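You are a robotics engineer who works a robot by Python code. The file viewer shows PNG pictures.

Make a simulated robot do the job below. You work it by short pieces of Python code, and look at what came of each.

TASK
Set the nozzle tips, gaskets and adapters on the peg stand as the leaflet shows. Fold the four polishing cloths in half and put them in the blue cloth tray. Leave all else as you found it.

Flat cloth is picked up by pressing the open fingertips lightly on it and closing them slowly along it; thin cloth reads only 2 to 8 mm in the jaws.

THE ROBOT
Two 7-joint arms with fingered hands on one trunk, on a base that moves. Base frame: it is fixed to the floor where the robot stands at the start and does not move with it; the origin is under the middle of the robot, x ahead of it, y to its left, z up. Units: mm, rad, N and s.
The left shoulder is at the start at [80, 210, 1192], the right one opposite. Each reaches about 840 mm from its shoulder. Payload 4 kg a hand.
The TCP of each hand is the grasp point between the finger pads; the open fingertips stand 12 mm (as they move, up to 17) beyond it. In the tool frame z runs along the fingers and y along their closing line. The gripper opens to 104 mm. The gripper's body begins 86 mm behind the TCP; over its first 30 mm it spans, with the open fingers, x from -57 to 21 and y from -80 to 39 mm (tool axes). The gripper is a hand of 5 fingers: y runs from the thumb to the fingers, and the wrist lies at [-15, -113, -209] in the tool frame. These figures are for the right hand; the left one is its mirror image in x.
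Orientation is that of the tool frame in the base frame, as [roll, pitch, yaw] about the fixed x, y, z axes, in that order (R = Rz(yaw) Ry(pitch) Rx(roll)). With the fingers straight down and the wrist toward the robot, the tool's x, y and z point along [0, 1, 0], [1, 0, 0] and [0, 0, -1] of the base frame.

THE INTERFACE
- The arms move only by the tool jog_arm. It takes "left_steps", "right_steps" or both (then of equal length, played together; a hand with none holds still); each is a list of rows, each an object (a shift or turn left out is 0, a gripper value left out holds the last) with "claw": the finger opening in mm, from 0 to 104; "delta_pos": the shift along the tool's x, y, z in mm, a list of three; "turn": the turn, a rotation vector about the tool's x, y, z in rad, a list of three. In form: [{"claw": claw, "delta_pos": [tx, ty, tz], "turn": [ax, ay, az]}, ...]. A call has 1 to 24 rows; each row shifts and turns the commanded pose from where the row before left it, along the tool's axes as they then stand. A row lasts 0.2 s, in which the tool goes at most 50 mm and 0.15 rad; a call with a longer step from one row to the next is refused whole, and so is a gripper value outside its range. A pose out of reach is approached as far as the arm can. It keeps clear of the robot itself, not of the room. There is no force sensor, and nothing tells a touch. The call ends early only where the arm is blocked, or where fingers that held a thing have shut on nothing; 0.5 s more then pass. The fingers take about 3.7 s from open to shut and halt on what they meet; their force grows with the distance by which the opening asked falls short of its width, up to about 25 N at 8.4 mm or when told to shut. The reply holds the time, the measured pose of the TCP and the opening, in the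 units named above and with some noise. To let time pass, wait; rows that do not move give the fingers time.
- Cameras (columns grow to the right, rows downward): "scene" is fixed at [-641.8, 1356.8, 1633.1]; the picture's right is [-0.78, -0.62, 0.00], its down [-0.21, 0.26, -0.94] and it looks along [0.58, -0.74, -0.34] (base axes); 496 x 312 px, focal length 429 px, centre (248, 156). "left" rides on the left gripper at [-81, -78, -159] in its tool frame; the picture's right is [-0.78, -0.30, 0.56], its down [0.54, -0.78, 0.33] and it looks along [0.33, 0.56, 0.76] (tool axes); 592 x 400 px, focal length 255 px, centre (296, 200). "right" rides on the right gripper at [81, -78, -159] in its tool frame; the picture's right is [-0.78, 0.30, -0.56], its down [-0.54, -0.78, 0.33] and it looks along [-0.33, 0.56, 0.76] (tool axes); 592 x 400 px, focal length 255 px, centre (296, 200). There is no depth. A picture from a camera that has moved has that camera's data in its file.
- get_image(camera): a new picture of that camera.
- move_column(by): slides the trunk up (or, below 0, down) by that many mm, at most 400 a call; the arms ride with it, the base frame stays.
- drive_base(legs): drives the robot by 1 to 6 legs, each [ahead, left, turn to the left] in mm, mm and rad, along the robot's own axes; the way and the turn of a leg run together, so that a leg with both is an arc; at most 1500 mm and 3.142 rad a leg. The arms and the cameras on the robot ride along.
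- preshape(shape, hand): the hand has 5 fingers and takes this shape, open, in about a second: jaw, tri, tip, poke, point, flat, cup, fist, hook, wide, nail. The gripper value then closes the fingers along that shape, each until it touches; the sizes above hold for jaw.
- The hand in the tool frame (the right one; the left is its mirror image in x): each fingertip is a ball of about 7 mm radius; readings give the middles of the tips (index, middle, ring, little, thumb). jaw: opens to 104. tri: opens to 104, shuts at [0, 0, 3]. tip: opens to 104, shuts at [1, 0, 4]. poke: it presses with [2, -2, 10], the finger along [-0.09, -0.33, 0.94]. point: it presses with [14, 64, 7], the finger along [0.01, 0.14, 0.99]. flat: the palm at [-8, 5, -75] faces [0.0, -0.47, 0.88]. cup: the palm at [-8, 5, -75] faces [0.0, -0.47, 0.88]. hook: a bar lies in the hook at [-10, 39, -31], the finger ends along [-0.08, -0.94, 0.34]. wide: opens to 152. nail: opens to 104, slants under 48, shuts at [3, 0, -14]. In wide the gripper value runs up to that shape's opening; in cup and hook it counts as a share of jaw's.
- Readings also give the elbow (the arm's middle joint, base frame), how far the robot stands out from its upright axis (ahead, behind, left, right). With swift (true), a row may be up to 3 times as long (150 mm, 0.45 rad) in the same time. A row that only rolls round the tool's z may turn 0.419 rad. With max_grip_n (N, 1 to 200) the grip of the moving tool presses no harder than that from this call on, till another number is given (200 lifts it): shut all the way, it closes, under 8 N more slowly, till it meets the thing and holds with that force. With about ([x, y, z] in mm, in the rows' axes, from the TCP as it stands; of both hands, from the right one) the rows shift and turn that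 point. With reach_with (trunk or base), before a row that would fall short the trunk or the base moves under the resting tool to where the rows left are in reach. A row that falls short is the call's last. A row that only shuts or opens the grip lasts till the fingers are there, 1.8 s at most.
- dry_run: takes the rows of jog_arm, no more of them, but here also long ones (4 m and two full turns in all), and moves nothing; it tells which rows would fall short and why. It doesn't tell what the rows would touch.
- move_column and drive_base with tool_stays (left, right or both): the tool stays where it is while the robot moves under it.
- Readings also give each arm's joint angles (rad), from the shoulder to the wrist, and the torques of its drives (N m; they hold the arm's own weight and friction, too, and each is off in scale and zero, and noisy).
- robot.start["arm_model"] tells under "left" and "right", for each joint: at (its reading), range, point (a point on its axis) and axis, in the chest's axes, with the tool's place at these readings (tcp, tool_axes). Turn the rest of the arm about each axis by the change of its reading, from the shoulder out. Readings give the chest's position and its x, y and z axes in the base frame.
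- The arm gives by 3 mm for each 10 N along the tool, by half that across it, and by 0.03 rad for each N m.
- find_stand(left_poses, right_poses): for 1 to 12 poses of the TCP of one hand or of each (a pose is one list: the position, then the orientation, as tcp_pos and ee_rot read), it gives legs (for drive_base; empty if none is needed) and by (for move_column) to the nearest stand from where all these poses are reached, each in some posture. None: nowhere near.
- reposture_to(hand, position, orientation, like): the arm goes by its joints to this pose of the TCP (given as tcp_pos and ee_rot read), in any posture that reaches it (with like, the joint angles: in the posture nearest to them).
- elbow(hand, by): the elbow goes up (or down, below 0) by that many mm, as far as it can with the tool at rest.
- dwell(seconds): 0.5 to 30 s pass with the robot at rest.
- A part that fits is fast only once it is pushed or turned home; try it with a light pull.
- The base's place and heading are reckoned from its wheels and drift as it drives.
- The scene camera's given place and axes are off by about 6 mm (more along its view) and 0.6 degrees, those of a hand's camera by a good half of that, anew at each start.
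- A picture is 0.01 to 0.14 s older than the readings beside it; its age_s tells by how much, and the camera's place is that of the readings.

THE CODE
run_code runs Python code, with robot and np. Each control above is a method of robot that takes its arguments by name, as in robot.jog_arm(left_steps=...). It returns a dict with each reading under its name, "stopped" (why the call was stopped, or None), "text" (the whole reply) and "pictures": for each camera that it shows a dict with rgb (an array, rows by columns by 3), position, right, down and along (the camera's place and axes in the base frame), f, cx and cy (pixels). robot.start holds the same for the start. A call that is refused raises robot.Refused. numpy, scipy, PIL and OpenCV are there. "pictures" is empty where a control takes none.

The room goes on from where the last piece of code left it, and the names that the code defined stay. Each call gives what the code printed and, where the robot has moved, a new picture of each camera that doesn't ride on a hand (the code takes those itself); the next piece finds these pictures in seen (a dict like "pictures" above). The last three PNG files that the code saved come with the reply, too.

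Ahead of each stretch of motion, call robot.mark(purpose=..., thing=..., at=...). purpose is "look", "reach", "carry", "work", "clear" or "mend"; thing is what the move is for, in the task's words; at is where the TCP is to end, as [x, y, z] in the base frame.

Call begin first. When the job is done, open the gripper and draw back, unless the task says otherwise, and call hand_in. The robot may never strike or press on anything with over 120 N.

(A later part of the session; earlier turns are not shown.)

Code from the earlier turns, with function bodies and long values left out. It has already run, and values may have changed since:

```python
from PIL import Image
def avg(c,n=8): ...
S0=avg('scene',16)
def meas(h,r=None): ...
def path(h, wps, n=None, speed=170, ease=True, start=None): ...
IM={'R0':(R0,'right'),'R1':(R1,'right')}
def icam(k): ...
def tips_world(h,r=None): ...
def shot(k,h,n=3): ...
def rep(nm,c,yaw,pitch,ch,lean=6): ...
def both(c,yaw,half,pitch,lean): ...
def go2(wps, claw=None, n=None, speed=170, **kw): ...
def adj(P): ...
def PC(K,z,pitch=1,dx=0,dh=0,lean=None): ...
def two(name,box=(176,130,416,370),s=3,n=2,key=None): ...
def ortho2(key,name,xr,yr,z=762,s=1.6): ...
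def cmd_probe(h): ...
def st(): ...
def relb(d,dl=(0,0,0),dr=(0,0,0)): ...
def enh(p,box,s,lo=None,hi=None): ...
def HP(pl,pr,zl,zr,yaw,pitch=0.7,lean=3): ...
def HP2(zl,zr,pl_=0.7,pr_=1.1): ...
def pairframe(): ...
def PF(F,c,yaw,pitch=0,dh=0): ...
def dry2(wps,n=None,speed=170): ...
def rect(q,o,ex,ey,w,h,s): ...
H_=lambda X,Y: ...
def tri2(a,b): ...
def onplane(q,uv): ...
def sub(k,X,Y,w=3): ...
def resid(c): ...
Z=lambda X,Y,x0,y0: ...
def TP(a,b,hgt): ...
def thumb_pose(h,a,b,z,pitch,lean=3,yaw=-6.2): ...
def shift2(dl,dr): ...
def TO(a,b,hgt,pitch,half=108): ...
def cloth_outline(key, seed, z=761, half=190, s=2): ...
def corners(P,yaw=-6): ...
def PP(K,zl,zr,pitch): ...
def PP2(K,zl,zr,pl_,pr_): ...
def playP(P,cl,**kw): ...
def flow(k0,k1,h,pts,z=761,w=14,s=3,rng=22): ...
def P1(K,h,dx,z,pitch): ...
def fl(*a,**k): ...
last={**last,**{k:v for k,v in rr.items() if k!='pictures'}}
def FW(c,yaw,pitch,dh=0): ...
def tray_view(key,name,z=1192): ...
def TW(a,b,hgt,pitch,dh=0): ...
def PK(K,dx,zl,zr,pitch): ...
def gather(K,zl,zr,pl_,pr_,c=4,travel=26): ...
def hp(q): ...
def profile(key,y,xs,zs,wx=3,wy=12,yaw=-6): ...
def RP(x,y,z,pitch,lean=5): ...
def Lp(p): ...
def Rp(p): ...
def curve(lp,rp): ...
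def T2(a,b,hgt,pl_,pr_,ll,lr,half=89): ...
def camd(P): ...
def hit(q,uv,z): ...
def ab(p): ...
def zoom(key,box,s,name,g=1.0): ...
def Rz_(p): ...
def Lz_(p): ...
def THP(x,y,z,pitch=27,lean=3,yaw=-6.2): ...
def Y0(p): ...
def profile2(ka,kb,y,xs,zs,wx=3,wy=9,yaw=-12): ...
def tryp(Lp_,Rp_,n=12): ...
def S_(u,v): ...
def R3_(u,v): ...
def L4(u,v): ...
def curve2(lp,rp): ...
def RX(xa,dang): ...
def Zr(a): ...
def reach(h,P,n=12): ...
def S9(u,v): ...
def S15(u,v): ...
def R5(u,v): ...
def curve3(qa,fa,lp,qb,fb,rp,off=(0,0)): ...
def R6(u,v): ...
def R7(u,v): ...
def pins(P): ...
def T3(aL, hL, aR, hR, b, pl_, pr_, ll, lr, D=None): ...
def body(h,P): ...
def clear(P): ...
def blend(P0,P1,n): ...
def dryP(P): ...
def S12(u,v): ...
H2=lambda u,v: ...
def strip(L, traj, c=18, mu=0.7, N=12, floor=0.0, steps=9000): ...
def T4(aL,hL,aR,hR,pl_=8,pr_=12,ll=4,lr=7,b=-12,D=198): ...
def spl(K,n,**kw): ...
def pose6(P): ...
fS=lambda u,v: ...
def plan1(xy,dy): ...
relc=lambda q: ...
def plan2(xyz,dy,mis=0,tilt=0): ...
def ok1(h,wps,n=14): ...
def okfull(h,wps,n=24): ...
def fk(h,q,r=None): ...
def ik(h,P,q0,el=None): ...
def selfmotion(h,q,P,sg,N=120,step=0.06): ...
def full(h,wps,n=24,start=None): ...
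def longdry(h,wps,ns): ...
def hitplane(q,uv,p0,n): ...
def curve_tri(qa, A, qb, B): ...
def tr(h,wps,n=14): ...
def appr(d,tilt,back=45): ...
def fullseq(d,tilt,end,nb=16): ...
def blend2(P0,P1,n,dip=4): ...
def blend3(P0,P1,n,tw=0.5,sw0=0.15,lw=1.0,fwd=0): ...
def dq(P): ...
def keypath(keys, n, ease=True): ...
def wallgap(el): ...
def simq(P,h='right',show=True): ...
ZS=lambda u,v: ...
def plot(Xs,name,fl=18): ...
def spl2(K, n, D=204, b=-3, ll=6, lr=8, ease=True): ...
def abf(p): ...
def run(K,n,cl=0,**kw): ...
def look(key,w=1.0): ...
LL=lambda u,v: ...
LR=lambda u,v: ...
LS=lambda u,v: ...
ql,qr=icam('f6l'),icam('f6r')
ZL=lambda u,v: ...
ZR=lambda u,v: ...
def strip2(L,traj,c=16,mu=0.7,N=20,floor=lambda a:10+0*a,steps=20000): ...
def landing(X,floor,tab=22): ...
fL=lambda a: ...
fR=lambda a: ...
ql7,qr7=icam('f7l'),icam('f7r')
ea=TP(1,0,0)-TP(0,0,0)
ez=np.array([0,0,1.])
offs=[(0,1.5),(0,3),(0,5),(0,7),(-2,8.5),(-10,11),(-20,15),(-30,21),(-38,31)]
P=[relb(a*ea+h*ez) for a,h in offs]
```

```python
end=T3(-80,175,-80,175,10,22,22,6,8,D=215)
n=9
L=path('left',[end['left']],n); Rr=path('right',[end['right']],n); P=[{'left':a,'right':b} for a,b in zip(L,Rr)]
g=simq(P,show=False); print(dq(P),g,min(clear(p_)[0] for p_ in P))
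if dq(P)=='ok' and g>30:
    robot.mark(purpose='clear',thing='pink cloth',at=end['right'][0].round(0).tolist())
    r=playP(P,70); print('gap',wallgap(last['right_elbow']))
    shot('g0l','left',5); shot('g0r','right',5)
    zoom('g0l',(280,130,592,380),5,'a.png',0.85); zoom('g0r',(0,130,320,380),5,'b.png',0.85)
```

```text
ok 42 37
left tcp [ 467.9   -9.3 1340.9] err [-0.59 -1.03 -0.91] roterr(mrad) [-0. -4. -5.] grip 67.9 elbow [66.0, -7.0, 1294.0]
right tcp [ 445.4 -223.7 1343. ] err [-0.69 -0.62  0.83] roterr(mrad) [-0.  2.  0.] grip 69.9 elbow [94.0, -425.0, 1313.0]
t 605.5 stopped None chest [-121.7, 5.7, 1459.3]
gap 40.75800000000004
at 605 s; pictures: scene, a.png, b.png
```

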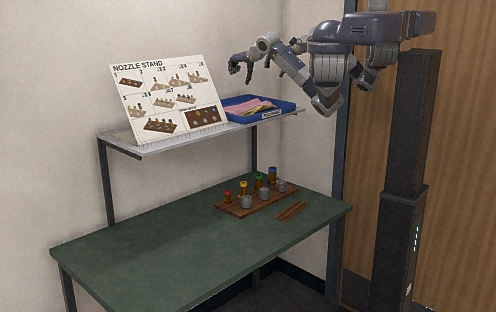

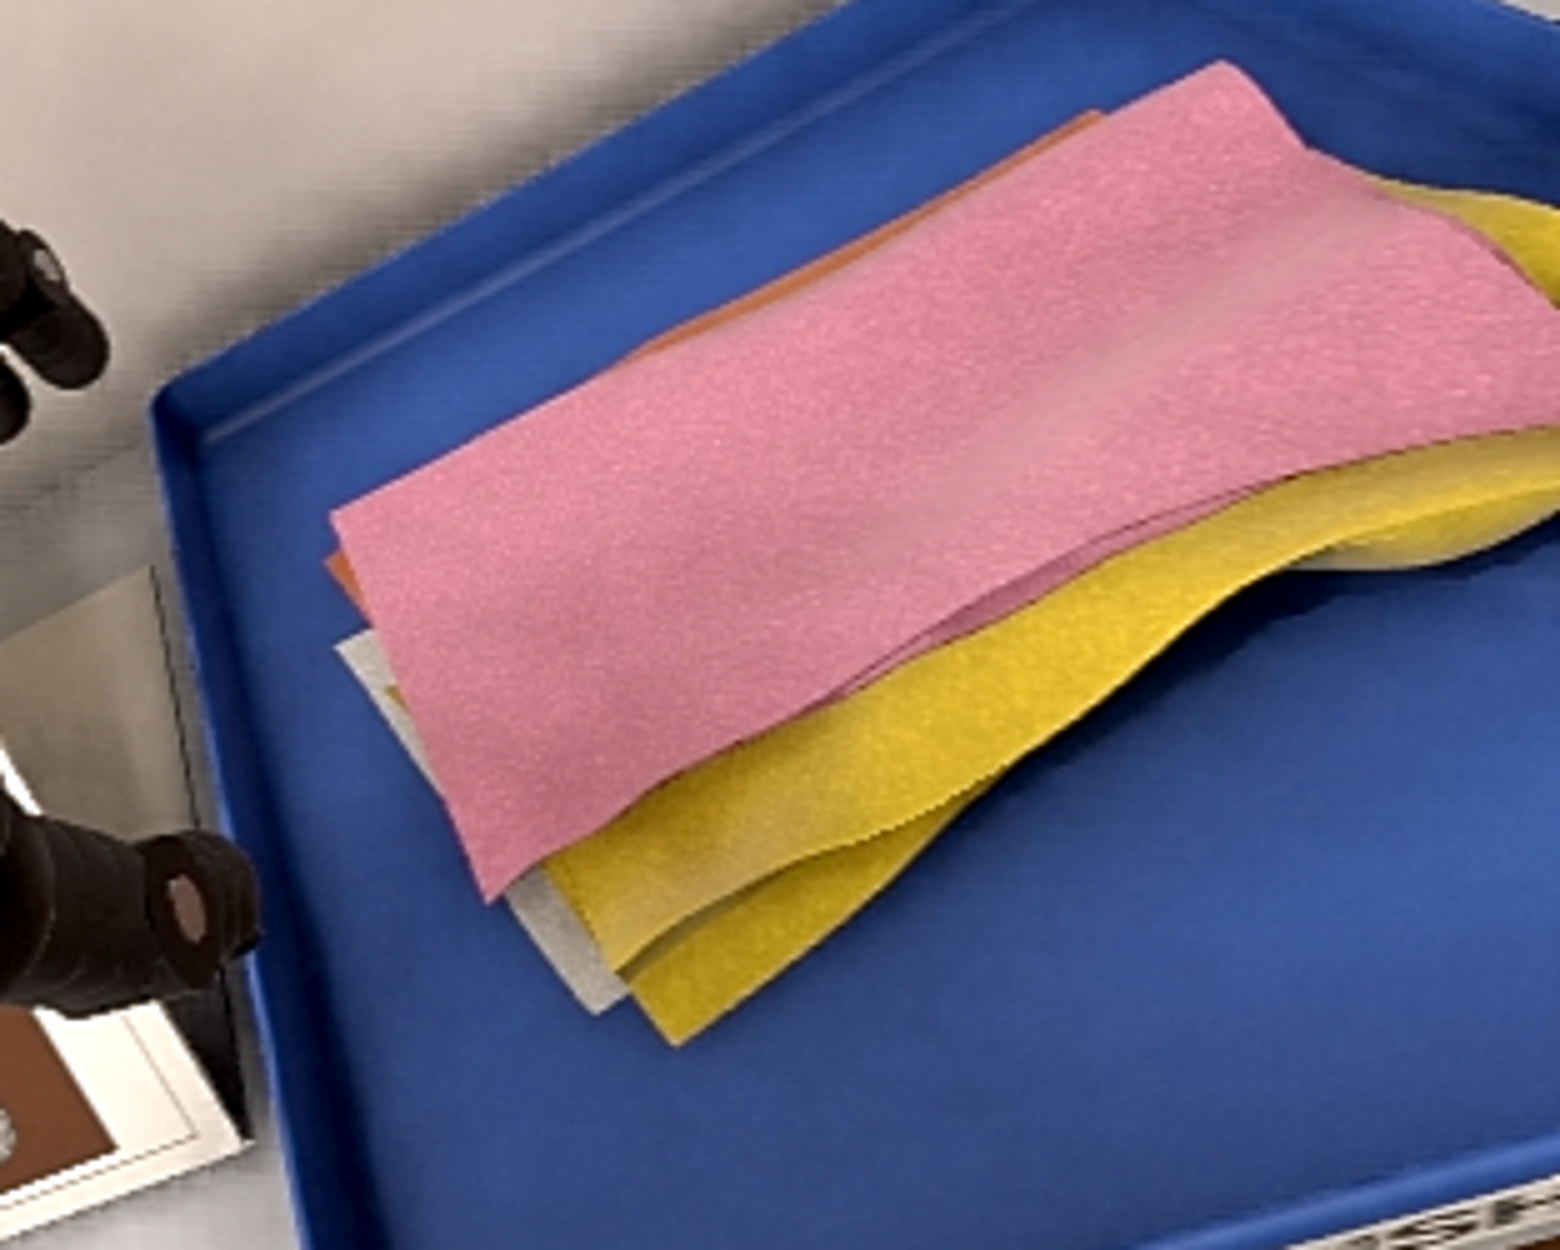

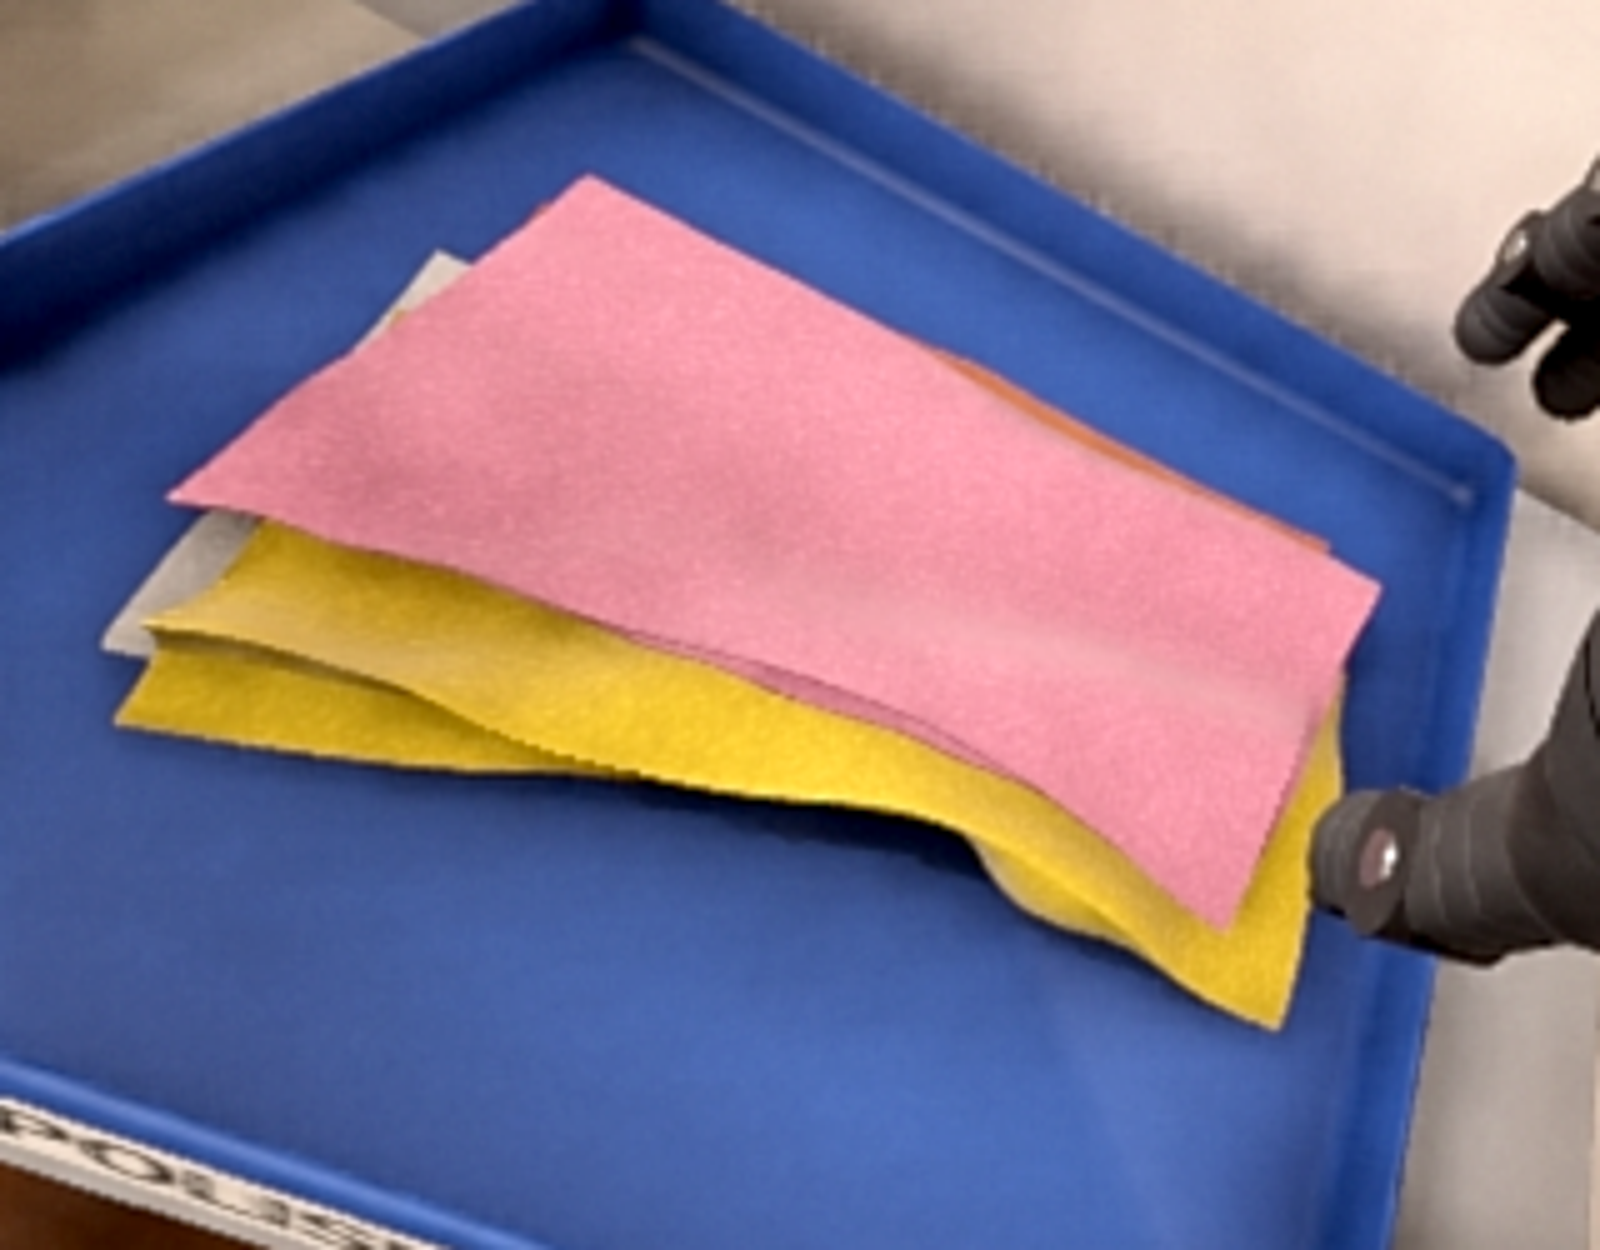

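```python
ql,qr=icam('g0l'),icam('g0r'); ZL=lambda u,v:(280+u/5-.5,130+v/5-.5); ZR=lambda u,v:(u/5-.5,130+v/5-.5)
for nm,a,b in [('pink TL',(490,905),(165,497)),('pink crease L',(330,513),(588,173)),('pink crease R',(1222,60),(1383,587)),('yellow top L',(617,970),(143,624)),('yellow low L',(678,1047),(113,722)),('white',(596,1016),(100,647)),('white rear',(333,648),(437,250))]:
    x,e=tri2((ql,ZL(*a)),(qr,ZR(*b))); print(nm,ab(x),np.abs(e).max())
print('pink TR',[ (ab(x),e) for x,e in [tri2((qr,ZR(1226,935)),(icam('f8r'),LR(1618,552)))]])
print('yellow R',[ (ab(x),e) for x,e in [tri2((qr,ZR(1280,1032)),(icam('f8r'),LR(1672,633)))]])
S=avg('scene',8); I=Image.new('RGB',(1560,1000))
for i,p in enumerate((S0,S)): I.paste(Image.fromarray(p['rgb']).crop((40,50,365,258)).resize((780,500),Image.BICUBIC),(780*i,0))
I.paste(Image.fromarray(S['rgb']).crop((205,160,320,228)).resize((780,461),Image.BICUBIC),(0,510))
I.paste(Image.fromarray(IM['c8l'][0]['rgb']).crop((320,250,500,380)).resize((680,491),Image.BICUBIC),(790,505))
I.save('c.png')
```

```text
pink TL [-54. 112.  14.] 0.4
pink crease L [ 71. 113.  24.] 0.0
pink crease R [  64. -140.   25.] 0.1
yellow top L [-82.  91.  23.] 0.0
yellow low L [-92.  88.   5.] 0.1
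white [-80. 101.   4.] 0.2
white rear [ 44. 132.   0.] 0.1
pink TR [(array([ -51., -125.,   12.]), [array([-0.4, -0.3]), array([0.6, 0.4])])]
yellow R [(array([ -64., -148.,    3.]), [array([-0.2, -0.2]), array([0.3, 0.3])])]
at 605 s; pictures: c.png
```

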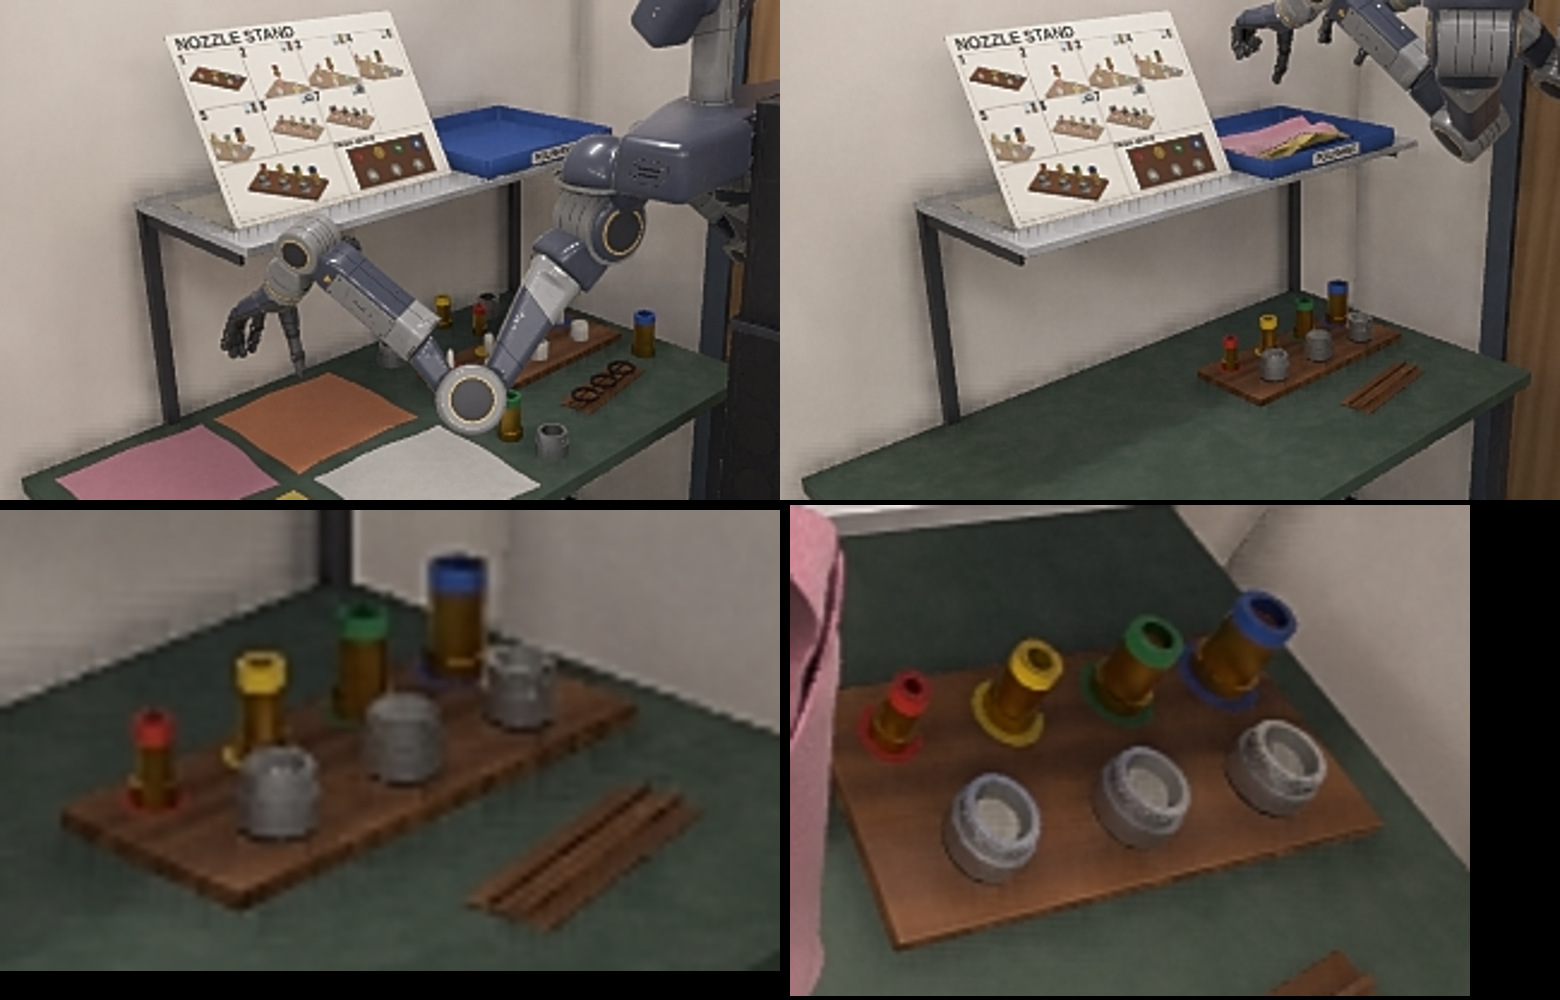

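```python
I=Image.new('RGB',(1800,1200))
for i,(k,b) in enumerate([('f6r',(150,270,310,390)),('f7r',(170,240,330,360)),('f8r',(150,230,310,350)),('x2r',(150,230,310,350))]):
    a=IM[k][0]['rgb']; I.paste(Image.fromarray((255*(a/255.)**0.8).astype(np.uint8)).crop(b).resize((800,600),Image.BICUBIC),(900*(i%2),600*(i//2)))
I.save('a.png')
print(last['left_grip_width'],last['right_grip_width'],[abf(t).round(0).tolist() for h in ('left','right') for t in tips_world(h)[[0,4]]])
```

```text
67.9 69.9 [[-39.0, 107.0, 192.0], [-118.0, 117.0, 160.0], [-38.0, -89.0, 195.0], [-117.0, -98.0, 162.0]]
at 605 s; pictures: a.png
```

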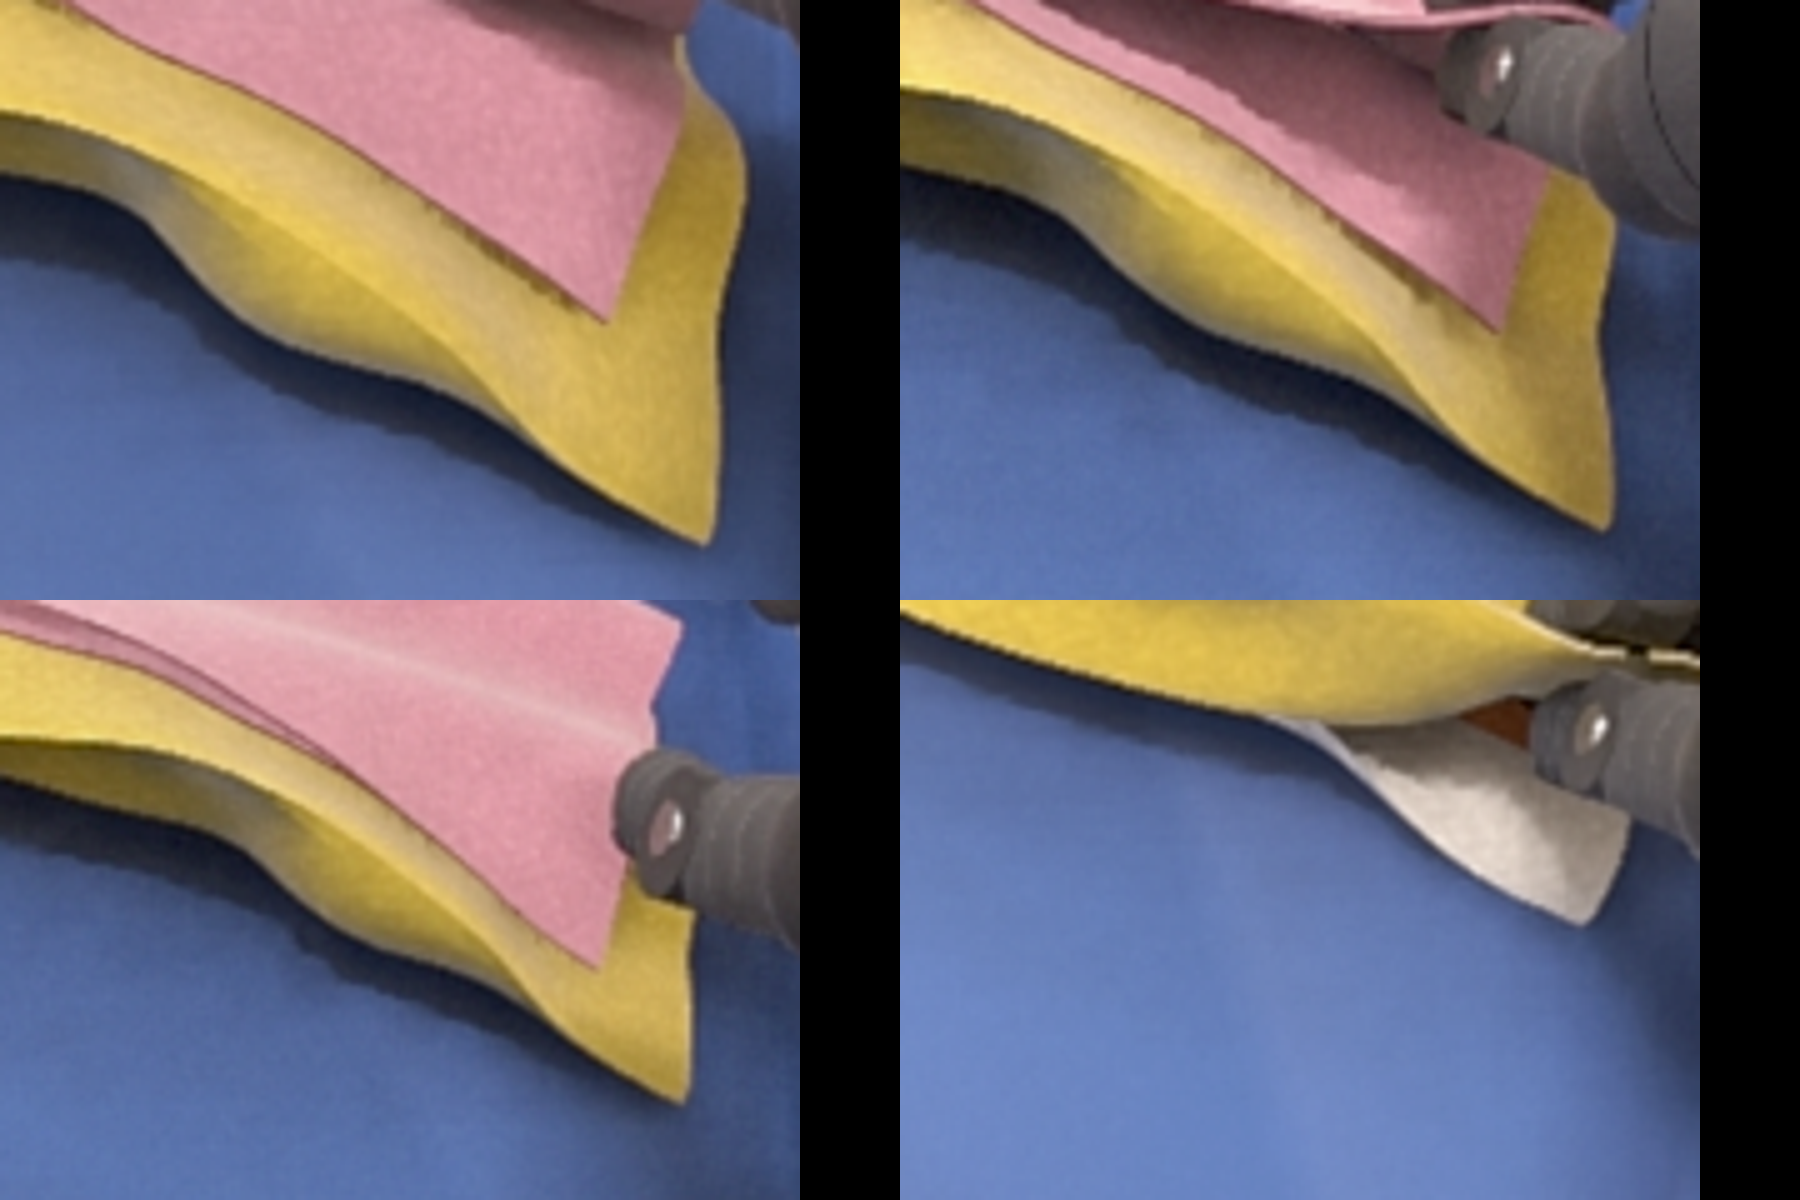

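Request:
hand_in()

```text
Handed in.
```

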